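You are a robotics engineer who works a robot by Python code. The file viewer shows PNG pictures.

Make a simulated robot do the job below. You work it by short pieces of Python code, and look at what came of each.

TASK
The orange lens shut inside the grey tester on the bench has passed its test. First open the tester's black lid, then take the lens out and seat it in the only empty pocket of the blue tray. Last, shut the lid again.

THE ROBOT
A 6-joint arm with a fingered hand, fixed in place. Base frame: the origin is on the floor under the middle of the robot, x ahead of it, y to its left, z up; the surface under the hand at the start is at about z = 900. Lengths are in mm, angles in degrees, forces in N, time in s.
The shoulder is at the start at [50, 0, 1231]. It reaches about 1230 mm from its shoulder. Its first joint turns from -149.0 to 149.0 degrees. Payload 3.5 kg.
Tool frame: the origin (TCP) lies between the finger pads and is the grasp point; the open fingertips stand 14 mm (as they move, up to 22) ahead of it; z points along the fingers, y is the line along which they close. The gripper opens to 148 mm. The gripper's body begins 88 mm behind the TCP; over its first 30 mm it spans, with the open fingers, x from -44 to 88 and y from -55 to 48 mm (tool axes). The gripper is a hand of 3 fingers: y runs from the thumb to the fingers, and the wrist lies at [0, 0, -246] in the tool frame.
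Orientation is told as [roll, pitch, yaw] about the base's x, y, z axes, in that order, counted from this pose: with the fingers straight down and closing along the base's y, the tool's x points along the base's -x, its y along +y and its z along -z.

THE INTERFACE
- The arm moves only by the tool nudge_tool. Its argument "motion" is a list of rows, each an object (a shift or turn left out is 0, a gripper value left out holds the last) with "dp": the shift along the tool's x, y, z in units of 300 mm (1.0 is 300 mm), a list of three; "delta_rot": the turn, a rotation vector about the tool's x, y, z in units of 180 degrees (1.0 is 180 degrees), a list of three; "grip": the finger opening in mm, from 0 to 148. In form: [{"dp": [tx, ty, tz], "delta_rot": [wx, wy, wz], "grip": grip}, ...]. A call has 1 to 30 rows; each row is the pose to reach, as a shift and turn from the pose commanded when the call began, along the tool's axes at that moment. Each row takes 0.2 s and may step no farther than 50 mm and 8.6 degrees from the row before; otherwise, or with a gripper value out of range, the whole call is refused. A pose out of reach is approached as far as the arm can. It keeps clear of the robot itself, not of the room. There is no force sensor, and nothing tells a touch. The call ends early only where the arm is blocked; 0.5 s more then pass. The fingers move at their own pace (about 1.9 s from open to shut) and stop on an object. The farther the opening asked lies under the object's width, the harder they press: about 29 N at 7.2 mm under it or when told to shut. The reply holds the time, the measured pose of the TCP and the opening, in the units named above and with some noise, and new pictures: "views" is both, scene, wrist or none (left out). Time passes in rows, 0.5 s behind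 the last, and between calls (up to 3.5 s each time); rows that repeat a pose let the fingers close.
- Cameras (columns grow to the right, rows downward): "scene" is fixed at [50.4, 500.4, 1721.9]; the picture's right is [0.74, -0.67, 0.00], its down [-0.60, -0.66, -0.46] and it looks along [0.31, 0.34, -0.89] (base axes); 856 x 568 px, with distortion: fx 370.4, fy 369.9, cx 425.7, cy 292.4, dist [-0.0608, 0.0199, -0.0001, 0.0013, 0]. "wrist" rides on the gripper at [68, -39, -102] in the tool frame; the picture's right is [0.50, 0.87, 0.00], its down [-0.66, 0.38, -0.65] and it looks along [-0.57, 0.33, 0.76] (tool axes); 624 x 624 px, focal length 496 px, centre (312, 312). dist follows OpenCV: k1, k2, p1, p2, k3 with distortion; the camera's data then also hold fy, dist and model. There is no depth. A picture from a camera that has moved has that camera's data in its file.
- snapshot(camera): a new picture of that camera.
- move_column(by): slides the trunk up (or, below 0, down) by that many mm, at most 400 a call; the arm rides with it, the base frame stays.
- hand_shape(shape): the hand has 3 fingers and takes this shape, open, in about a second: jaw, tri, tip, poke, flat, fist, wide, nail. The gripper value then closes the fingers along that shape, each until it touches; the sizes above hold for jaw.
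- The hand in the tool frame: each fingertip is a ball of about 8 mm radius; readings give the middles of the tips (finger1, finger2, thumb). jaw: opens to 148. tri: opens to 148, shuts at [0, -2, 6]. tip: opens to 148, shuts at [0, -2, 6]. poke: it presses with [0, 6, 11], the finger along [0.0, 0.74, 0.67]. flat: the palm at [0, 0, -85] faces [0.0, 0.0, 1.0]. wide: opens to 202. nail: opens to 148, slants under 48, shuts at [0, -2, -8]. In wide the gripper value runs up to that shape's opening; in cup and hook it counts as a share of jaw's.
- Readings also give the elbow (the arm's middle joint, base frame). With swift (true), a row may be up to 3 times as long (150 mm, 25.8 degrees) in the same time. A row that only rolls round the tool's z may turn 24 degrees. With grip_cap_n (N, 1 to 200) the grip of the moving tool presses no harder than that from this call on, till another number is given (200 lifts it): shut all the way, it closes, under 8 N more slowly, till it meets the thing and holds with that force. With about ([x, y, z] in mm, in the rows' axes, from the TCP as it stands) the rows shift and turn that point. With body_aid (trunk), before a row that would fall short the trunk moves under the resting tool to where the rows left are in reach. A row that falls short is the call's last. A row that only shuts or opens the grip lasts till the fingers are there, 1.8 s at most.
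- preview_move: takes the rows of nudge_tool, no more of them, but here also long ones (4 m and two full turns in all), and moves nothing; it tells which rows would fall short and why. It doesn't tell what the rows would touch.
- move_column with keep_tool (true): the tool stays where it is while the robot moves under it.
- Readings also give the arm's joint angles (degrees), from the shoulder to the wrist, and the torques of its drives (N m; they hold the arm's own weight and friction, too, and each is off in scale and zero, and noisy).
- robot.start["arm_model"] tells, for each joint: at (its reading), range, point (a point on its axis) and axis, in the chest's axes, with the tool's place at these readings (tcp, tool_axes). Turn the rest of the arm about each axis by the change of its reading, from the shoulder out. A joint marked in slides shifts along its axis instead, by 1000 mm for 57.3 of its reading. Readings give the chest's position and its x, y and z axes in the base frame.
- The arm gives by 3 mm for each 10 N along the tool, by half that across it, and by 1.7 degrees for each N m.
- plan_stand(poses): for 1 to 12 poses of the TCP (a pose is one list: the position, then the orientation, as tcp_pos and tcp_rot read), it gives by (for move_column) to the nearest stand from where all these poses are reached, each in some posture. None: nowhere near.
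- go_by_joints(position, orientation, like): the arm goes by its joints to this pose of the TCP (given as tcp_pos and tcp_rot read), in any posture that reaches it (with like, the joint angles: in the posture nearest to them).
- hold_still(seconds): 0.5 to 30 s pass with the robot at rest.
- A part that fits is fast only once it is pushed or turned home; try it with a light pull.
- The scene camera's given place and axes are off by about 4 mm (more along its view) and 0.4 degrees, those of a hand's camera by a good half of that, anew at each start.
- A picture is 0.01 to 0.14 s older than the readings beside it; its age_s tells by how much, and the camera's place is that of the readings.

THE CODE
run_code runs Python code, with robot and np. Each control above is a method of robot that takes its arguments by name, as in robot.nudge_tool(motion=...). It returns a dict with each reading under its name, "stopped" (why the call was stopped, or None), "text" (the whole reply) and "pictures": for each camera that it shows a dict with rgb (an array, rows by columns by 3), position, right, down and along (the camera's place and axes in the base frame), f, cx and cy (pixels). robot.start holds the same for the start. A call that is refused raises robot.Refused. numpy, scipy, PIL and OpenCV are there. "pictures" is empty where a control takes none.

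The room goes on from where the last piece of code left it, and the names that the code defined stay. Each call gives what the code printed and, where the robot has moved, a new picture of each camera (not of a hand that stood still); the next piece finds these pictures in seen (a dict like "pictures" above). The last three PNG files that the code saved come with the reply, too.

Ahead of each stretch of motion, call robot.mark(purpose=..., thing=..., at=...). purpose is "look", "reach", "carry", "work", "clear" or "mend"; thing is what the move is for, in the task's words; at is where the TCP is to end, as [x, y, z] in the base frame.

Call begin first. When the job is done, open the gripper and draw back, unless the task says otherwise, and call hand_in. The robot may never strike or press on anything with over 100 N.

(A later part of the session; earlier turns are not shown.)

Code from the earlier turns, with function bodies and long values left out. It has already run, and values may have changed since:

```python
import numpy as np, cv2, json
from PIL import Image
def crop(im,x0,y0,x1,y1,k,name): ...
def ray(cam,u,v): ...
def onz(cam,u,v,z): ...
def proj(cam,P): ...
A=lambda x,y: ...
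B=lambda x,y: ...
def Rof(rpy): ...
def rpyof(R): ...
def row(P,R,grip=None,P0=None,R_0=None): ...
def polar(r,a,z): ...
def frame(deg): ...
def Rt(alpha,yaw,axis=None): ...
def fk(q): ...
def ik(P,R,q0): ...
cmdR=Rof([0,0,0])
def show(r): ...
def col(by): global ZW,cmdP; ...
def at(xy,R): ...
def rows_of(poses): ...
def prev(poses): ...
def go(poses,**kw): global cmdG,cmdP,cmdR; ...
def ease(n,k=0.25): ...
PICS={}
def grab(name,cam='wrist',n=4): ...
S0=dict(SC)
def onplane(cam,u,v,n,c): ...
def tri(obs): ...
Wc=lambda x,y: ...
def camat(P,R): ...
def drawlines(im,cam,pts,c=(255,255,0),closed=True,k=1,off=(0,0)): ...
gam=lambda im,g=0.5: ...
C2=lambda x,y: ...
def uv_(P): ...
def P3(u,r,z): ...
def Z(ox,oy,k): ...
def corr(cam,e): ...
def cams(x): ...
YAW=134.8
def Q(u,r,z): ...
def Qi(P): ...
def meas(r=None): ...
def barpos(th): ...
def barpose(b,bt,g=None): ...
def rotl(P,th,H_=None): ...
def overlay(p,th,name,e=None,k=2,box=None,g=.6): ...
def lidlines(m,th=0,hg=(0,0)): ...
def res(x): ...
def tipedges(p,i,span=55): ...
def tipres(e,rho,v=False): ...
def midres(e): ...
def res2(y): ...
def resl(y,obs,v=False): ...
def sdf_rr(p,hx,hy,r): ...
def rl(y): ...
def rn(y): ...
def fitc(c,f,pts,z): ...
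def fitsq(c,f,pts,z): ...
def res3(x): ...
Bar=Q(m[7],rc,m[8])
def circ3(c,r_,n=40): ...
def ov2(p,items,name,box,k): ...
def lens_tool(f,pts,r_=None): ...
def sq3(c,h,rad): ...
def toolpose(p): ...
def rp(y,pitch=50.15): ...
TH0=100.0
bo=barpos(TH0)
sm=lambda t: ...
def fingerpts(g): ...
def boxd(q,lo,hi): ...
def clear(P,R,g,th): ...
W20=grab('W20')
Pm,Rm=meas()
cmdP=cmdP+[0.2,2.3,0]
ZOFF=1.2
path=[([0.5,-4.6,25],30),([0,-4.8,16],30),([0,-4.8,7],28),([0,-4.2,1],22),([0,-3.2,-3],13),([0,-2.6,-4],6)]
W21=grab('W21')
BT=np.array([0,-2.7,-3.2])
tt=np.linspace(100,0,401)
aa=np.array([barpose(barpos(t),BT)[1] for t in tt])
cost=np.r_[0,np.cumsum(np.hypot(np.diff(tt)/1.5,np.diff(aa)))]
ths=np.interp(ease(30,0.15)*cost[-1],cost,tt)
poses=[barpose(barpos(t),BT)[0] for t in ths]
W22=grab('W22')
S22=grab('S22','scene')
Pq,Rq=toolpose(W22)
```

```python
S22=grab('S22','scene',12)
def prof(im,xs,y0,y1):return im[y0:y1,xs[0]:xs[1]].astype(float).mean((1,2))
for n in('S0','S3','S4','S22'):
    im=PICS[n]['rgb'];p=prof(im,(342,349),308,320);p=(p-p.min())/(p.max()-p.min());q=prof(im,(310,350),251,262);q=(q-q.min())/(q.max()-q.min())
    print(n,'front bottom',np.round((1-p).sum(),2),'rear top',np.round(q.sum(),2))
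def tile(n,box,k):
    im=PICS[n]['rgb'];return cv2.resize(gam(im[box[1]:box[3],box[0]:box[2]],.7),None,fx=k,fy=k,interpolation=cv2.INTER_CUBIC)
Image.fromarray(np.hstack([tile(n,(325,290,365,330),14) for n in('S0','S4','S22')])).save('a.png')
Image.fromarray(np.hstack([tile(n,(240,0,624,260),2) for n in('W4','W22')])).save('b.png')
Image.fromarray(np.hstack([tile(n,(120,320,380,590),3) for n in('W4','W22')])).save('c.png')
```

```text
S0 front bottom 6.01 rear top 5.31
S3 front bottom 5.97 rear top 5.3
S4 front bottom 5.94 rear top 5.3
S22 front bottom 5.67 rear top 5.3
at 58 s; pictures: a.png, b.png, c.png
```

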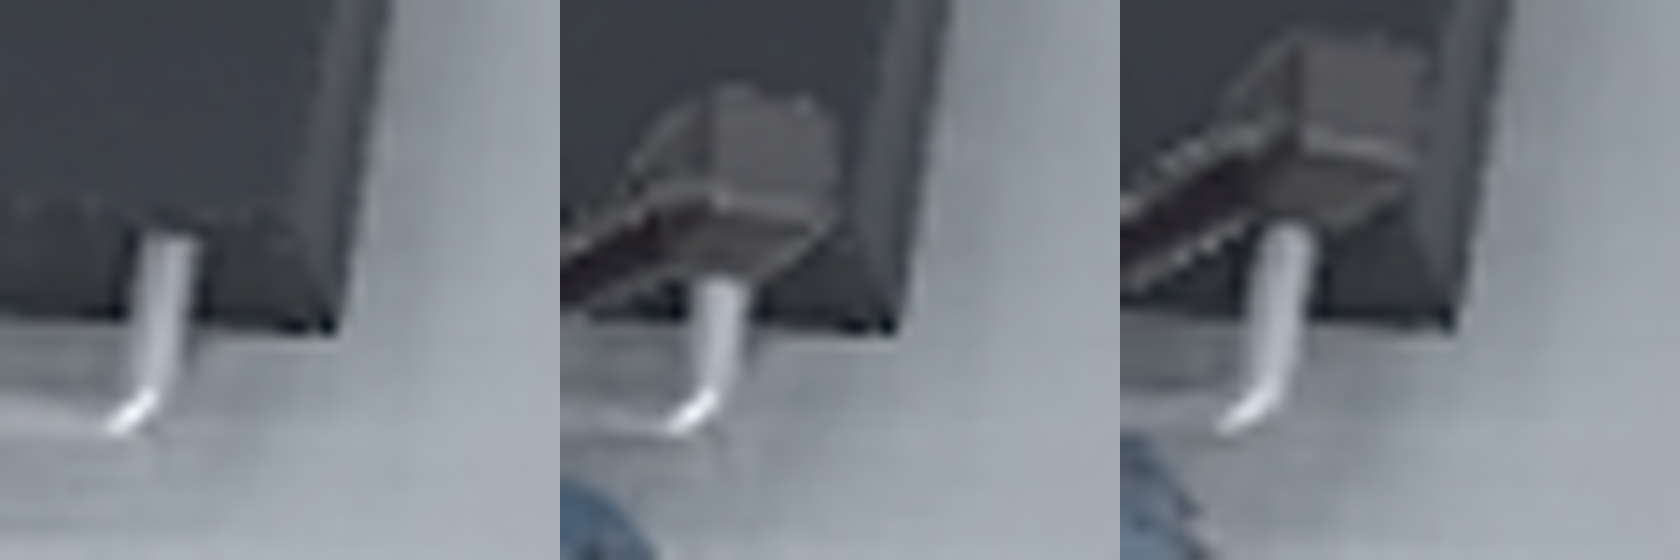

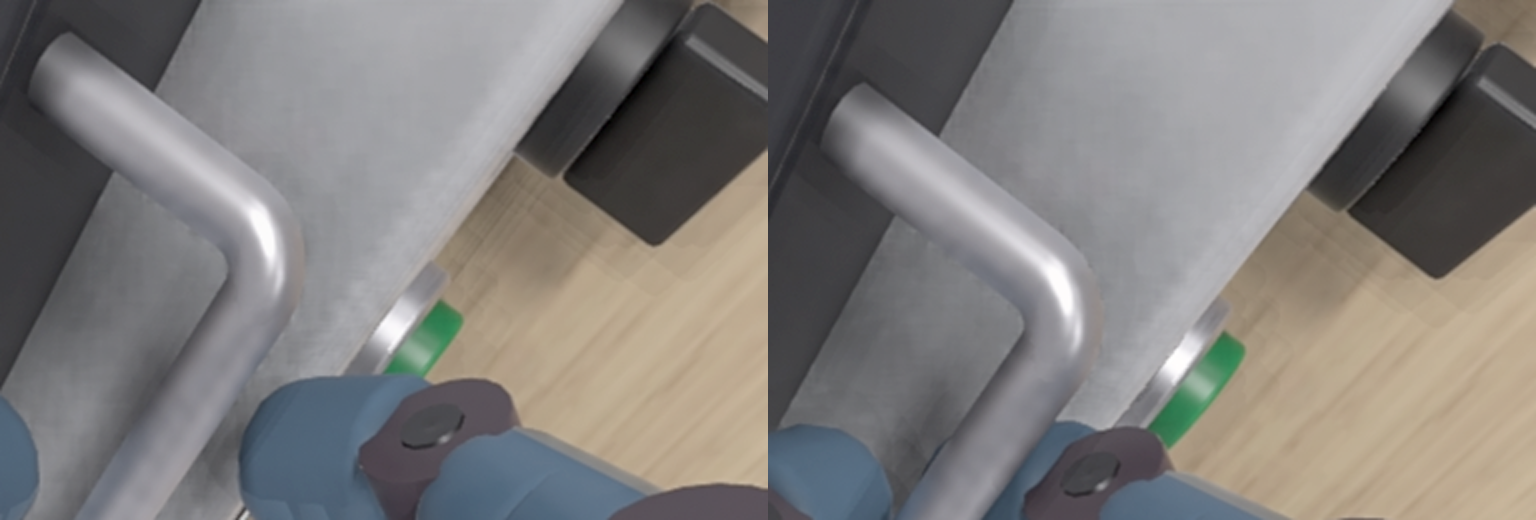

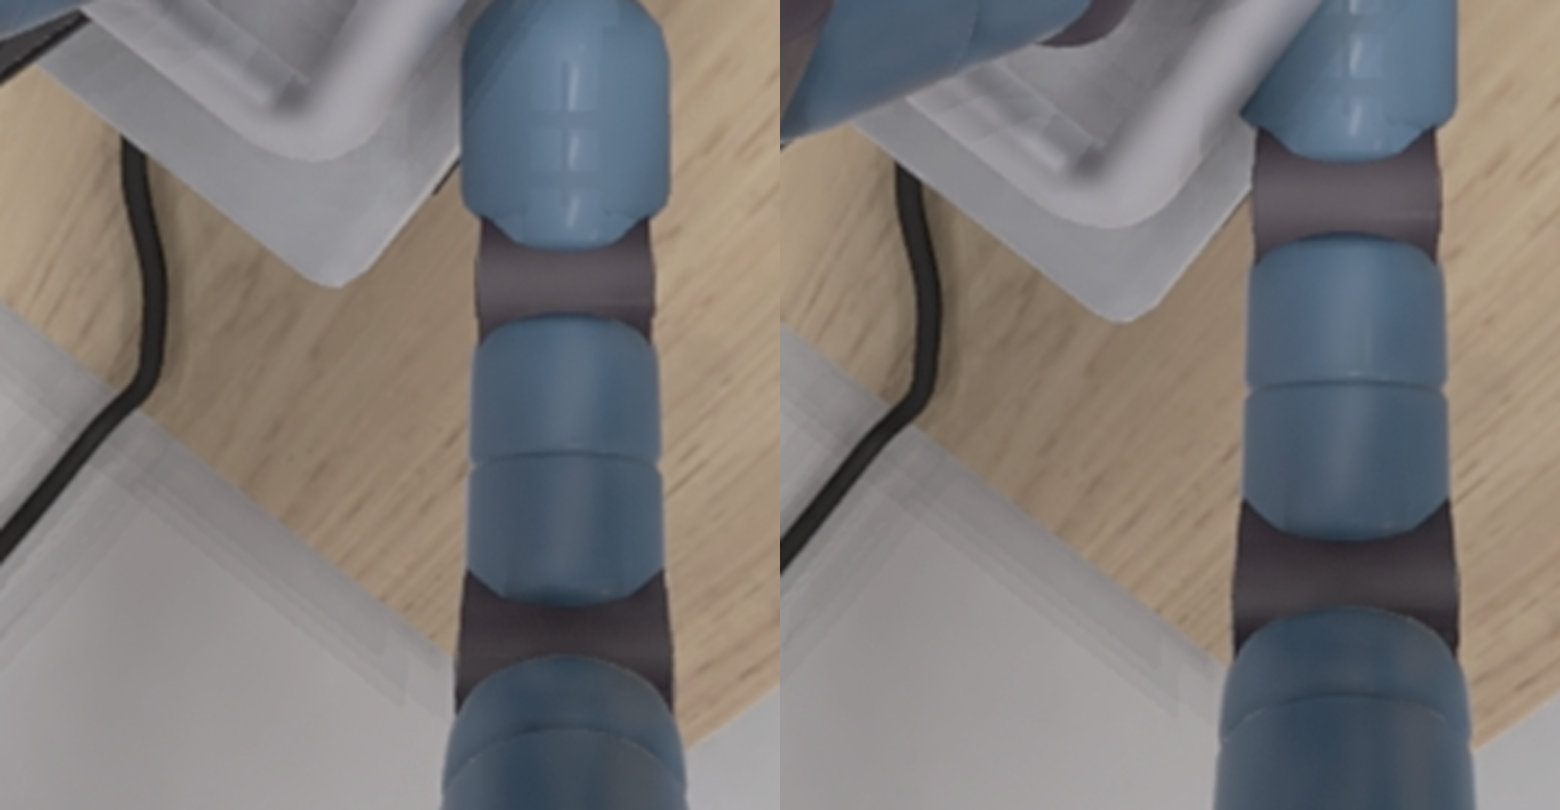

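```python
poses=[barpose(Bar,bt,g)[0] for bt,g in[([0,-4.5,-3.6],14),([0,-7.5,-3.8],23),([0,-10,-3.8],30)]]
print([float(clear(P,R,g,0)[0]) for P,R,g in poses])
robot.mark(purpose='clear',thing="the tester's black lid",at=[float(poses[-1][0][0]),float(poses[-1][0][1]),1078.])
r=go(poses)
W23=grab('W23');S23=grab('S23','scene',12);Pq,Rq=toolpose(W23);print('bar in tool',Rq.T@(Bar-Pq))
for n in('S0','S4','S22','S23'):
    im=PICS[n]['rgb'];p=prof(im,(342,349),308,320);p=(p-p.min())/(p.max()-p.min());print(n,np.round((1-p).sum(),2))
overlay(W23,0,'a.png')
Image.fromarray(np.hstack([tile(n,(325,290,365,330),14) for n in('S4','S22','S23')])).save('b.png')
```

```text
[3.5, 2.5, 1.9]
t 58.8 stop None tcp [77.8, 872.5, 1000.2] [-22.0, 0.0, 135.0] g 29.4 chest 1229.8
  cmd [  78.5  871.8 1000.1] [-21.6   0.  134.8] q [-92.6, 0.0, 9.8, 11.2, -16.6, -75.3, -130.2] tq [0.44, 0.01, -0.13, 0.04, -0.3, 0.19, -0.04] tips [[20.2, 11.2, 5.0], [-19.1, 11.1, 5.5], [-0.5, -23.2, 5.9]]
bar in tool [ -0.4 -10.4  -3. ]
S0 6.01
S4 5.94
S22 5.67
S23 5.61
at 59 s; pictures: scene, wrist, a.png, b.png
```

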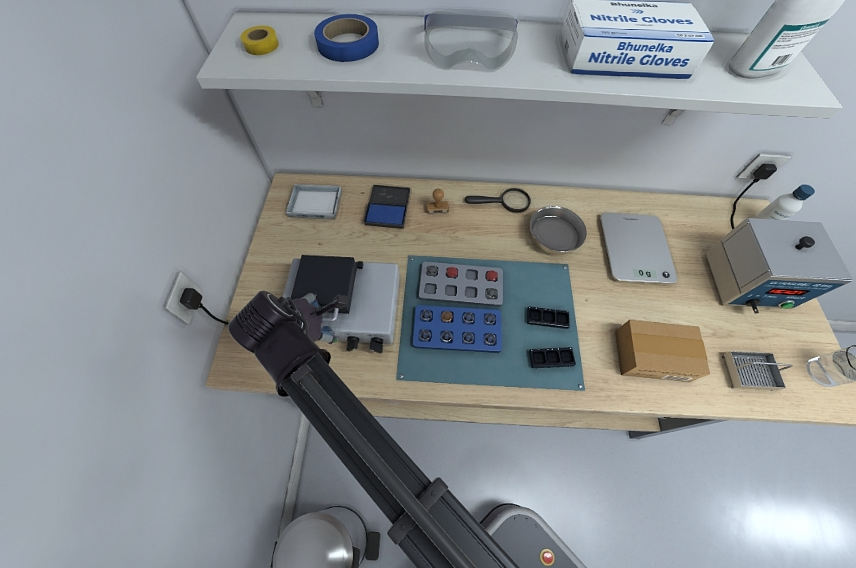

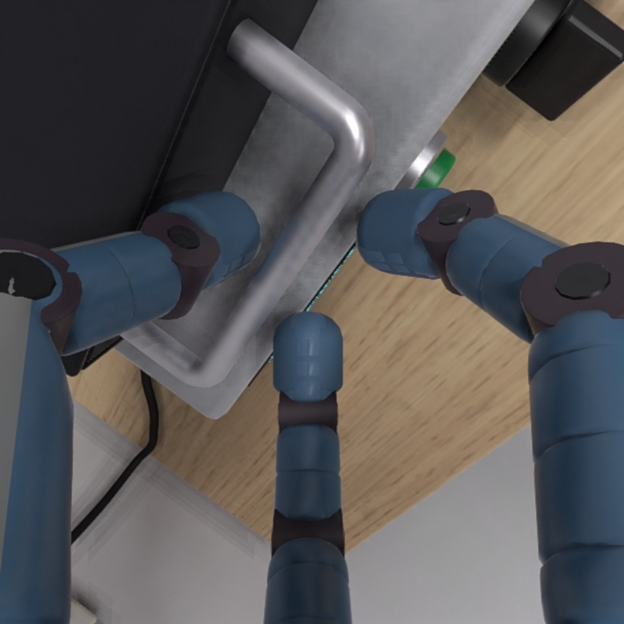

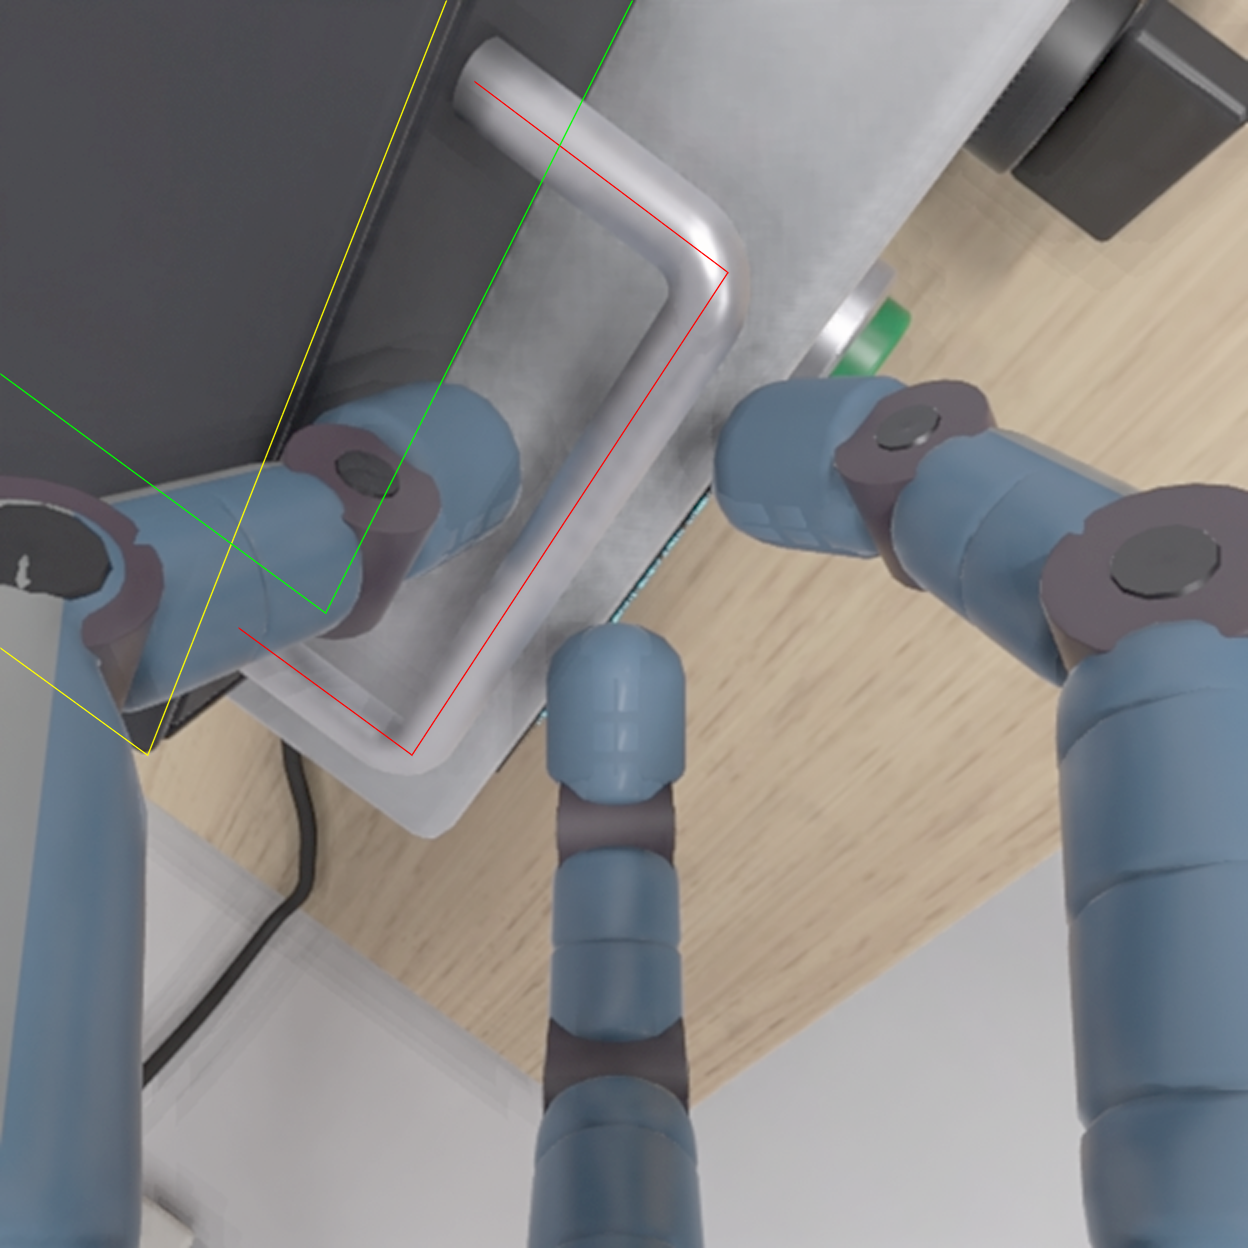

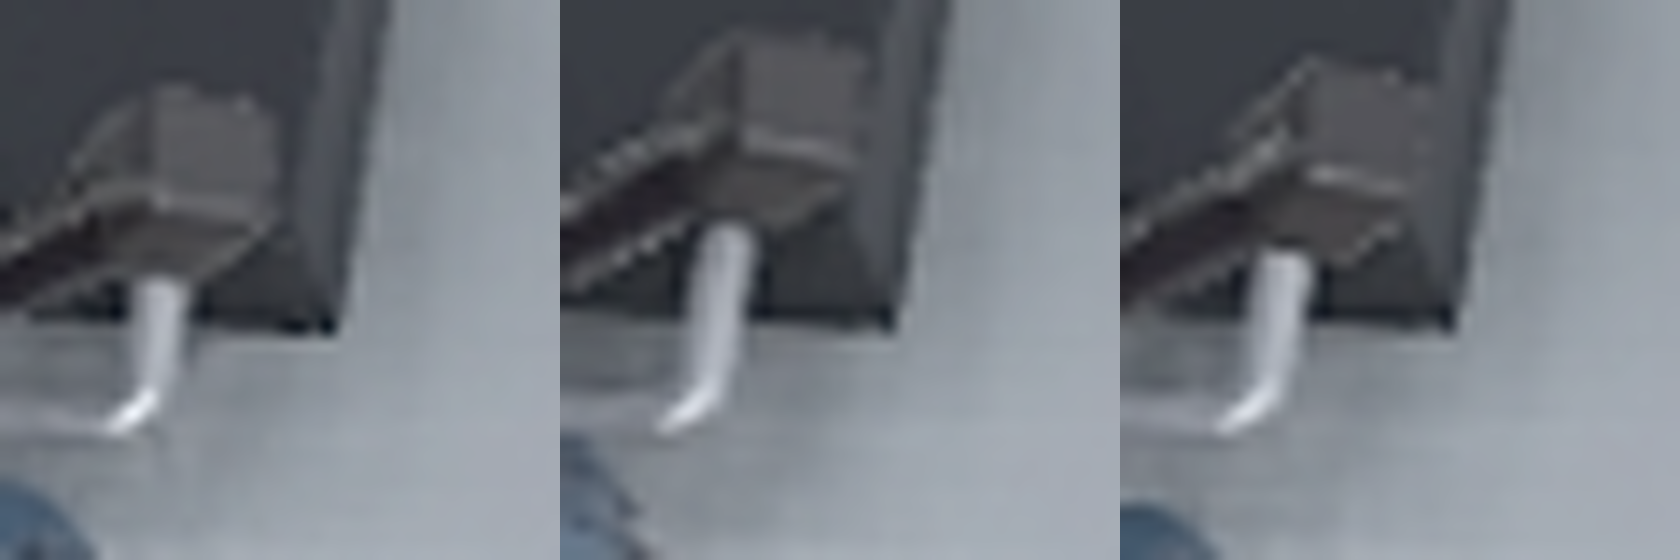

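```python
def pose_u(al,u,g=30):
    R=Rt(al,YAW);return (at(Q(u,-571.2,0)[:2],R),R,g)
def tipinfo(P,R,g):
    r_=g/2+8;f=Qi(P+[0,0,ZOFF]+R@[0,r_/2,6]);t=Qi(P+[0,0,ZOFF]+R@[0,-r_,6]);b=Qi(Bar)+[0,0,1.5]
    return np.round([f[0],f[2]-8.4,t[0],t[2]-8.4,np.hypot(*(f-b)[[0,2]])-12.4,np.hypot(*(t-b)[[0,2]])-12.4,clear(P+[0,0,ZOFF],R,g,0.6)[0]],1)
print(Qi(cmdP),tipinfo(cmdP,cmdR,30))
plan=[(24,664.8),(27.5,664.3),(31,664),(34.5,664.5),(37.5,667),(40.3,674),(42.3,686),(43,700),(42.6,713),(41.2,720),(39.8,721.5),(38.9,721.5),(38.9,721.5)]
poses=[pose_u(a,u) for a,u in plan]
for p in poses:print(tipinfo(*p))
prev(poses)
```

```text
[ 664.1 -571.2 1000.1] [655.6 983.1 687.7 995.8  12.3   4.3   2.3]
[ 656.7  986.7  688.3 1000.7    9.     3.9    3.4]
[ 656.9  992.7  687.5 1008.7    5.1    4.6    6.2]
[ 657.2  999.6  686.8 1017.4    2.5    9.2    8. ]
[ 658.4 1007.4  686.9 1026.9    2.3   16.9   12.5]
[ 661.5 1014.6  688.9 1035.6    4.2   25.6   17.8]
[ 669.1 1021.9  695.4 1044.2    8.    36.2   23.3]
[ 681.5 1027.4  707.  1050.6   15.1   47.8   17. ]
[ 695.7 1029.4  720.9 1052.9   24.1   58.5    9.1]
[ 708.6 1028.2  734.  1051.6   32.9   67.2    6.6]
[ 715.3 1024.3  741.3 1047.1   36.5   70.5    2.7]
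[ 716.5 1020.6  743.  1042.6   36.    69.6   -1. ]
[ 716.3 1018.2  743.2 1039.9   34.9   68.4   -3.4]
[ 716.3 1018.2  743.2 1039.9   34.9   68.4   -3.4]
13 rows, max step 14.1 3.5 every row is in reach
at 59 s; pictures: scene, wrist
```

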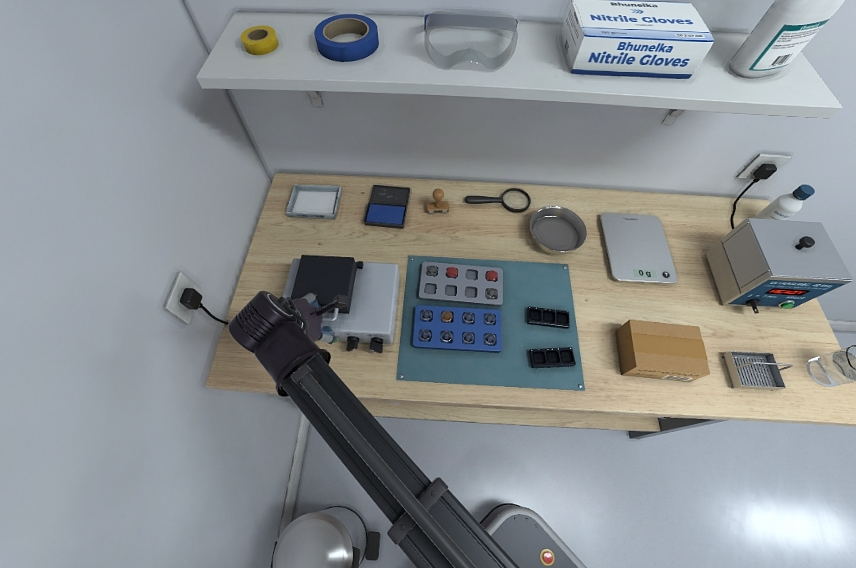

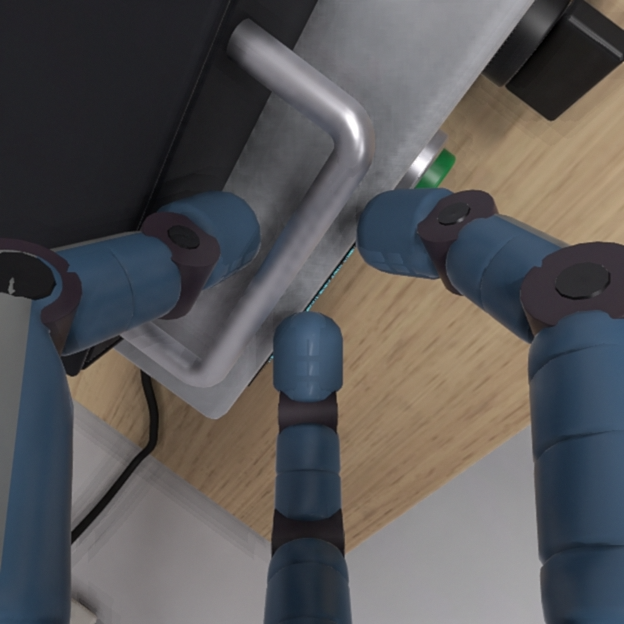

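```python
plan=[(24,664.6),(27.5,663.3),(31,661.8),(34.5,662),(37.5,665),(40.3,672.5),(42.3,685),(43,700),(42.6,713),(41.2,720),(39.8,721.5),(38.9,721.5)]
poses=[pose_u(a,u) for a,u in plan]
robot.mark(purpose='work',thing="the tester's black lid",at=[float(v) for v in poses[-1][0]])
r=go(poses)
W24=grab('W24');S24=grab('S24','scene',12)
for n in('S0','S4','S23','S24'):
    im=PICS[n]['rgb'];p=prof(im,(342,349),308,320);p=(p-p.min())/(p.max()-p.min());print(n,np.round((1-p).sum(),2))
Image.fromarray(np.hstack([tile(n,(325,290,365,330),14) for n in('S0','S23','S24')])).save('b.png')
```

```text
t 61.8 stop None tcp [118.0, 911.3, 1039.3] [-39.1, 0.0, 135.0] g 30.4 chest 1227.8
  cmd [ 119.2  912.3 1037.3] [-38.9   0.  134.8] q [-92.9, 0.0, 9.7, 11.1, -31.1, -65.0, -125.1] tq [1.1, 0.02, 0.86, 1.34, 0.4, -0.24, -0.02] tips [[18.4, 8.8, 5.1], [-20.2, 9.2, 5.0], [-0.5, -23.2, 5.9]]
S0 6.01
S4 5.94
S23 5.61
S24 5.92
at 62 s; pictures: scene, wrist, b.png
```

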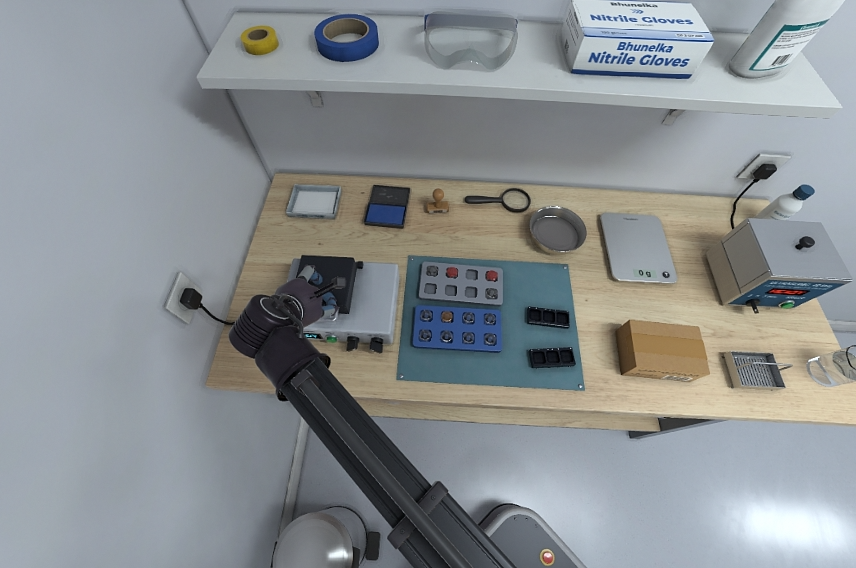

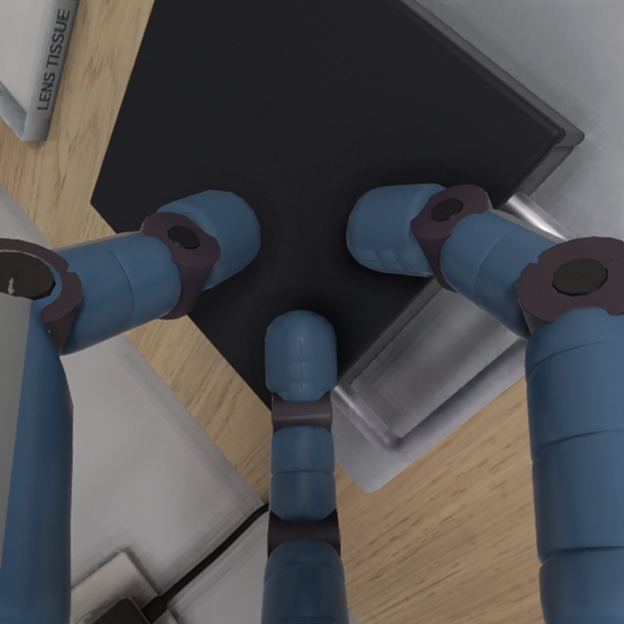

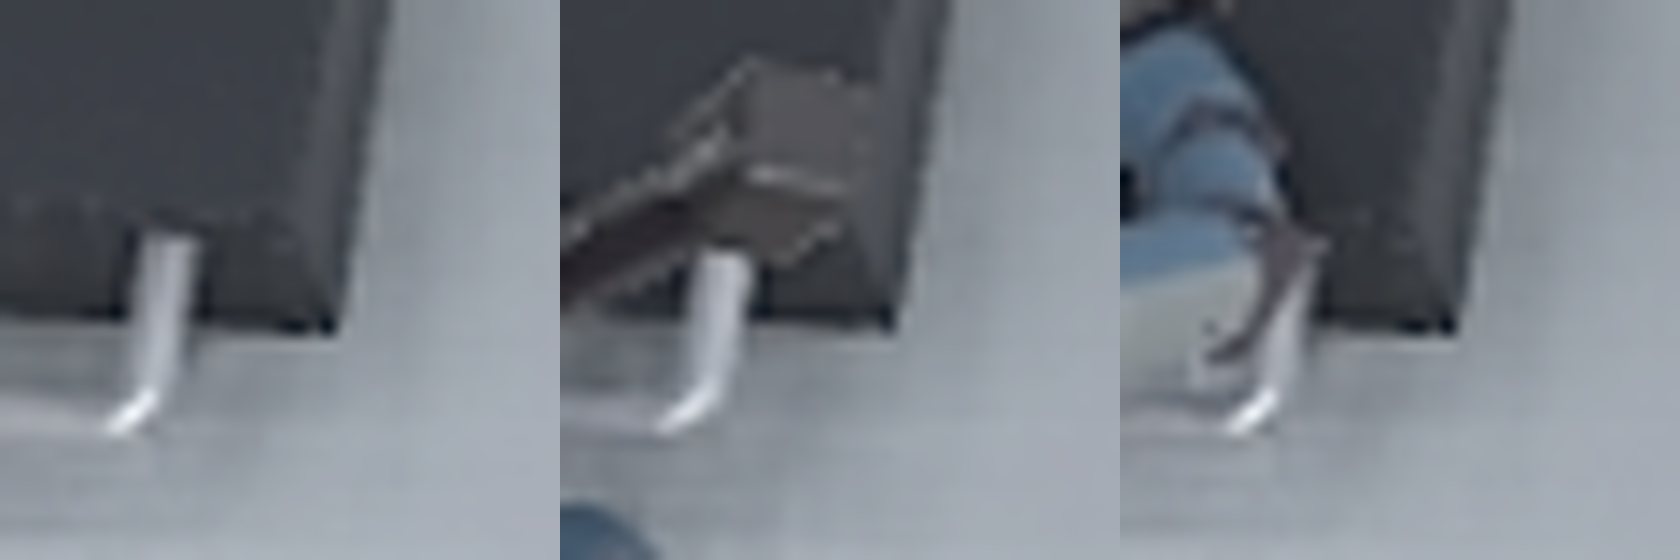

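```python
poses=[]
for t in ease(12,0.25):
    al=38.9+(66-38.9)*(1-(1-t)**1.5);u=721.5-121.5*t**1.6
    poses.append(pose_u(al,u,30+118*np.clip((t-.2)/.75,0,1)))
print([float(clear(P,R,g,0)[0]) for P,R,g in poses]);prev(poses)
robot.mark(purpose='clear',thing="the tester's black lid",at=[float(v) for v in poses[-1][0]])
r=go(poses)
SF=grab('SF','scene',12)
im=SF['rgb'];p=prof(im,(342,349),308,320);p=(p-p.min())/(p.max()-p.min());print(np.round((1-p).sum(),2))
Image.fromarray(np.vstack([tile(n,(260,240,520,370),5) for n in('S0','SF')])).save('a.png')
df=np.abs(SF['rgb'].astype(float)*S0['rgb'].mean()/SF['rgb'].mean()-S0['rgb']).max(2)
Image.fromarray(np.clip(df*4,0,255).astype(np.uint8)).save('b.png')
```

```text
[-1.5, 4.5, 14.7, 24.7, 35.6, 48.8, 63.6, 79.6, 96.7, 111.9, 121.4, 124.5]
12 rows, max step 20.3 4.0 every row is in reach
t 64.8 stop None tcp [33.1, 828.0, 1129.7] [-66.0, 0.0, 134.8] g 130.9 chest 1229.6
  cmd [  33.   826.7 1128.6] [-66.    0.  134.8] q [-104.8, 0.0, 6.6, 7.8, -62.8, -62.9, -103.3] tq [-0.14, 0.02, -0.13, -0.28, -1.07, 0.15, -0.03] tips [[66.9, 38.9, 5.6], [-66.9, 38.6, 6.4], [-0.6, -78.2, 5.9]]
5.99
at 65 s; pictures: scene, wrist, a.png, b.png
```

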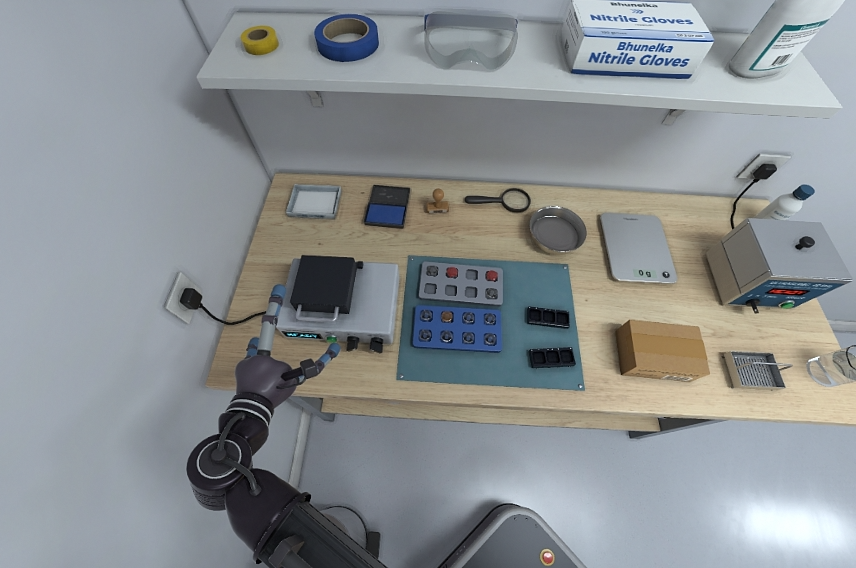

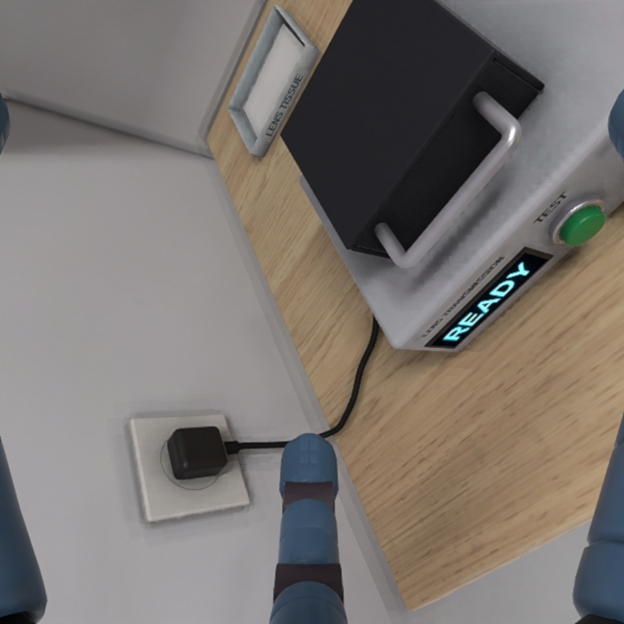

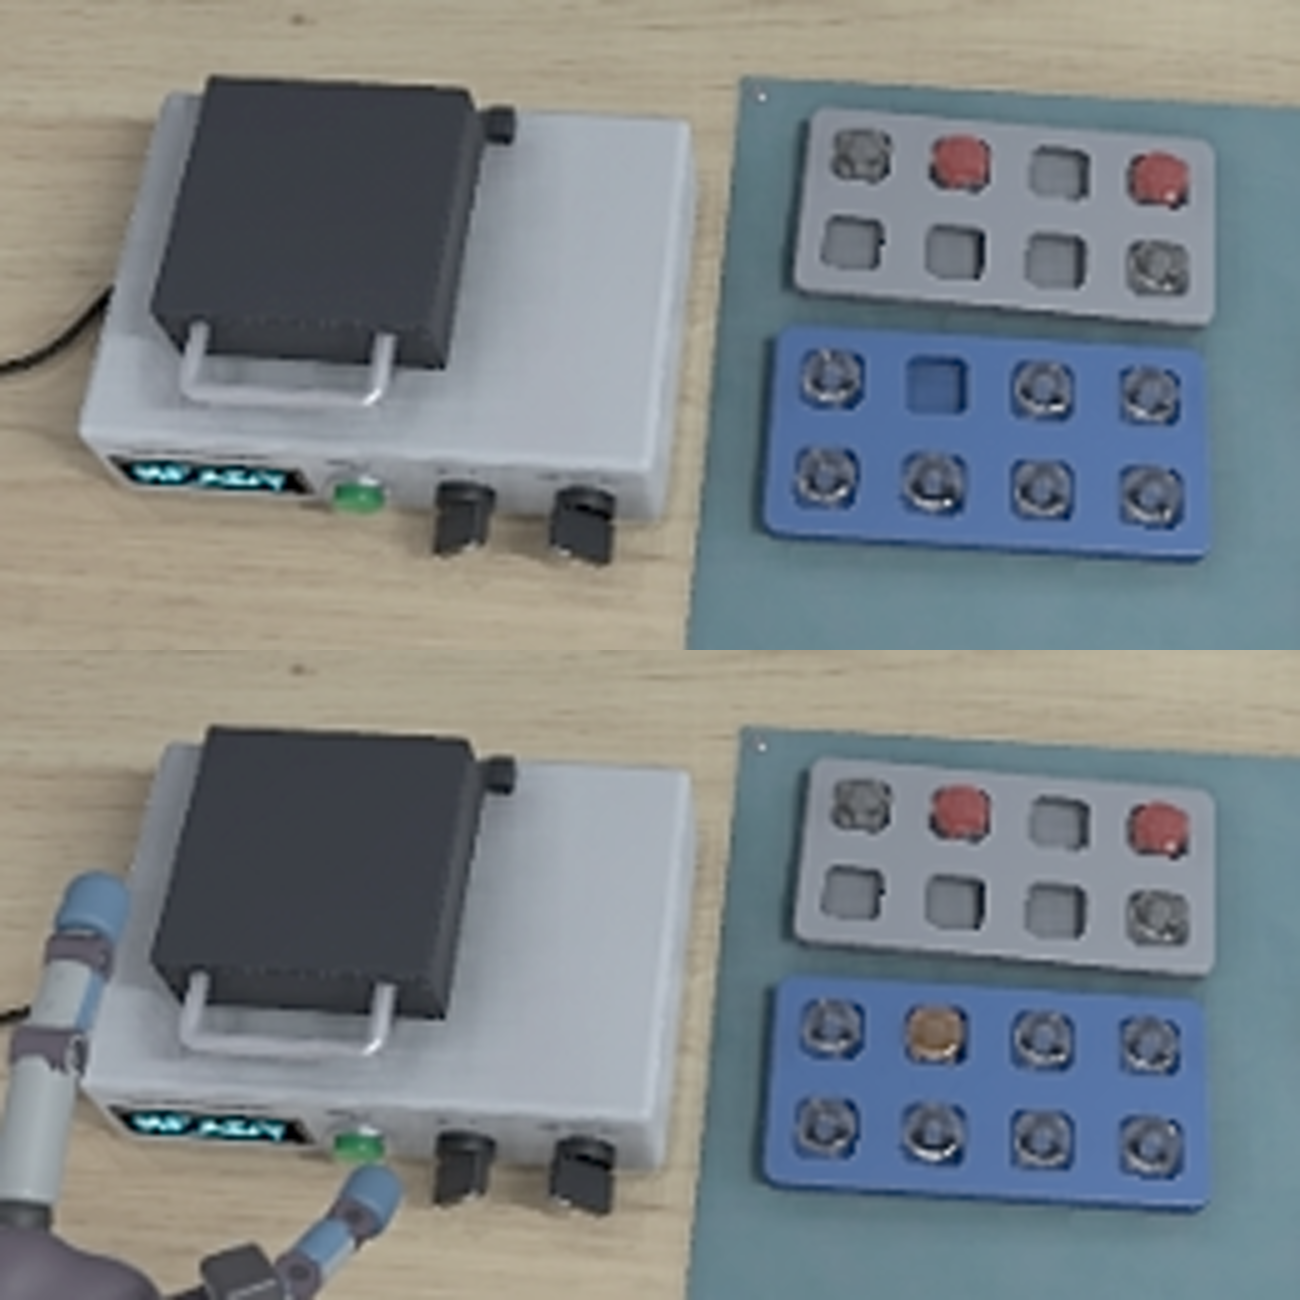

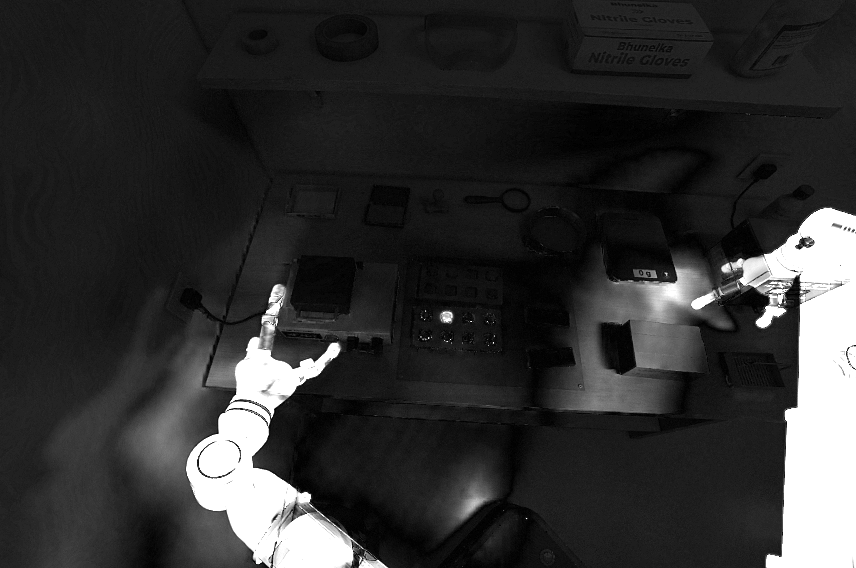

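Request:
hand_in()

```text
Handed in.
```

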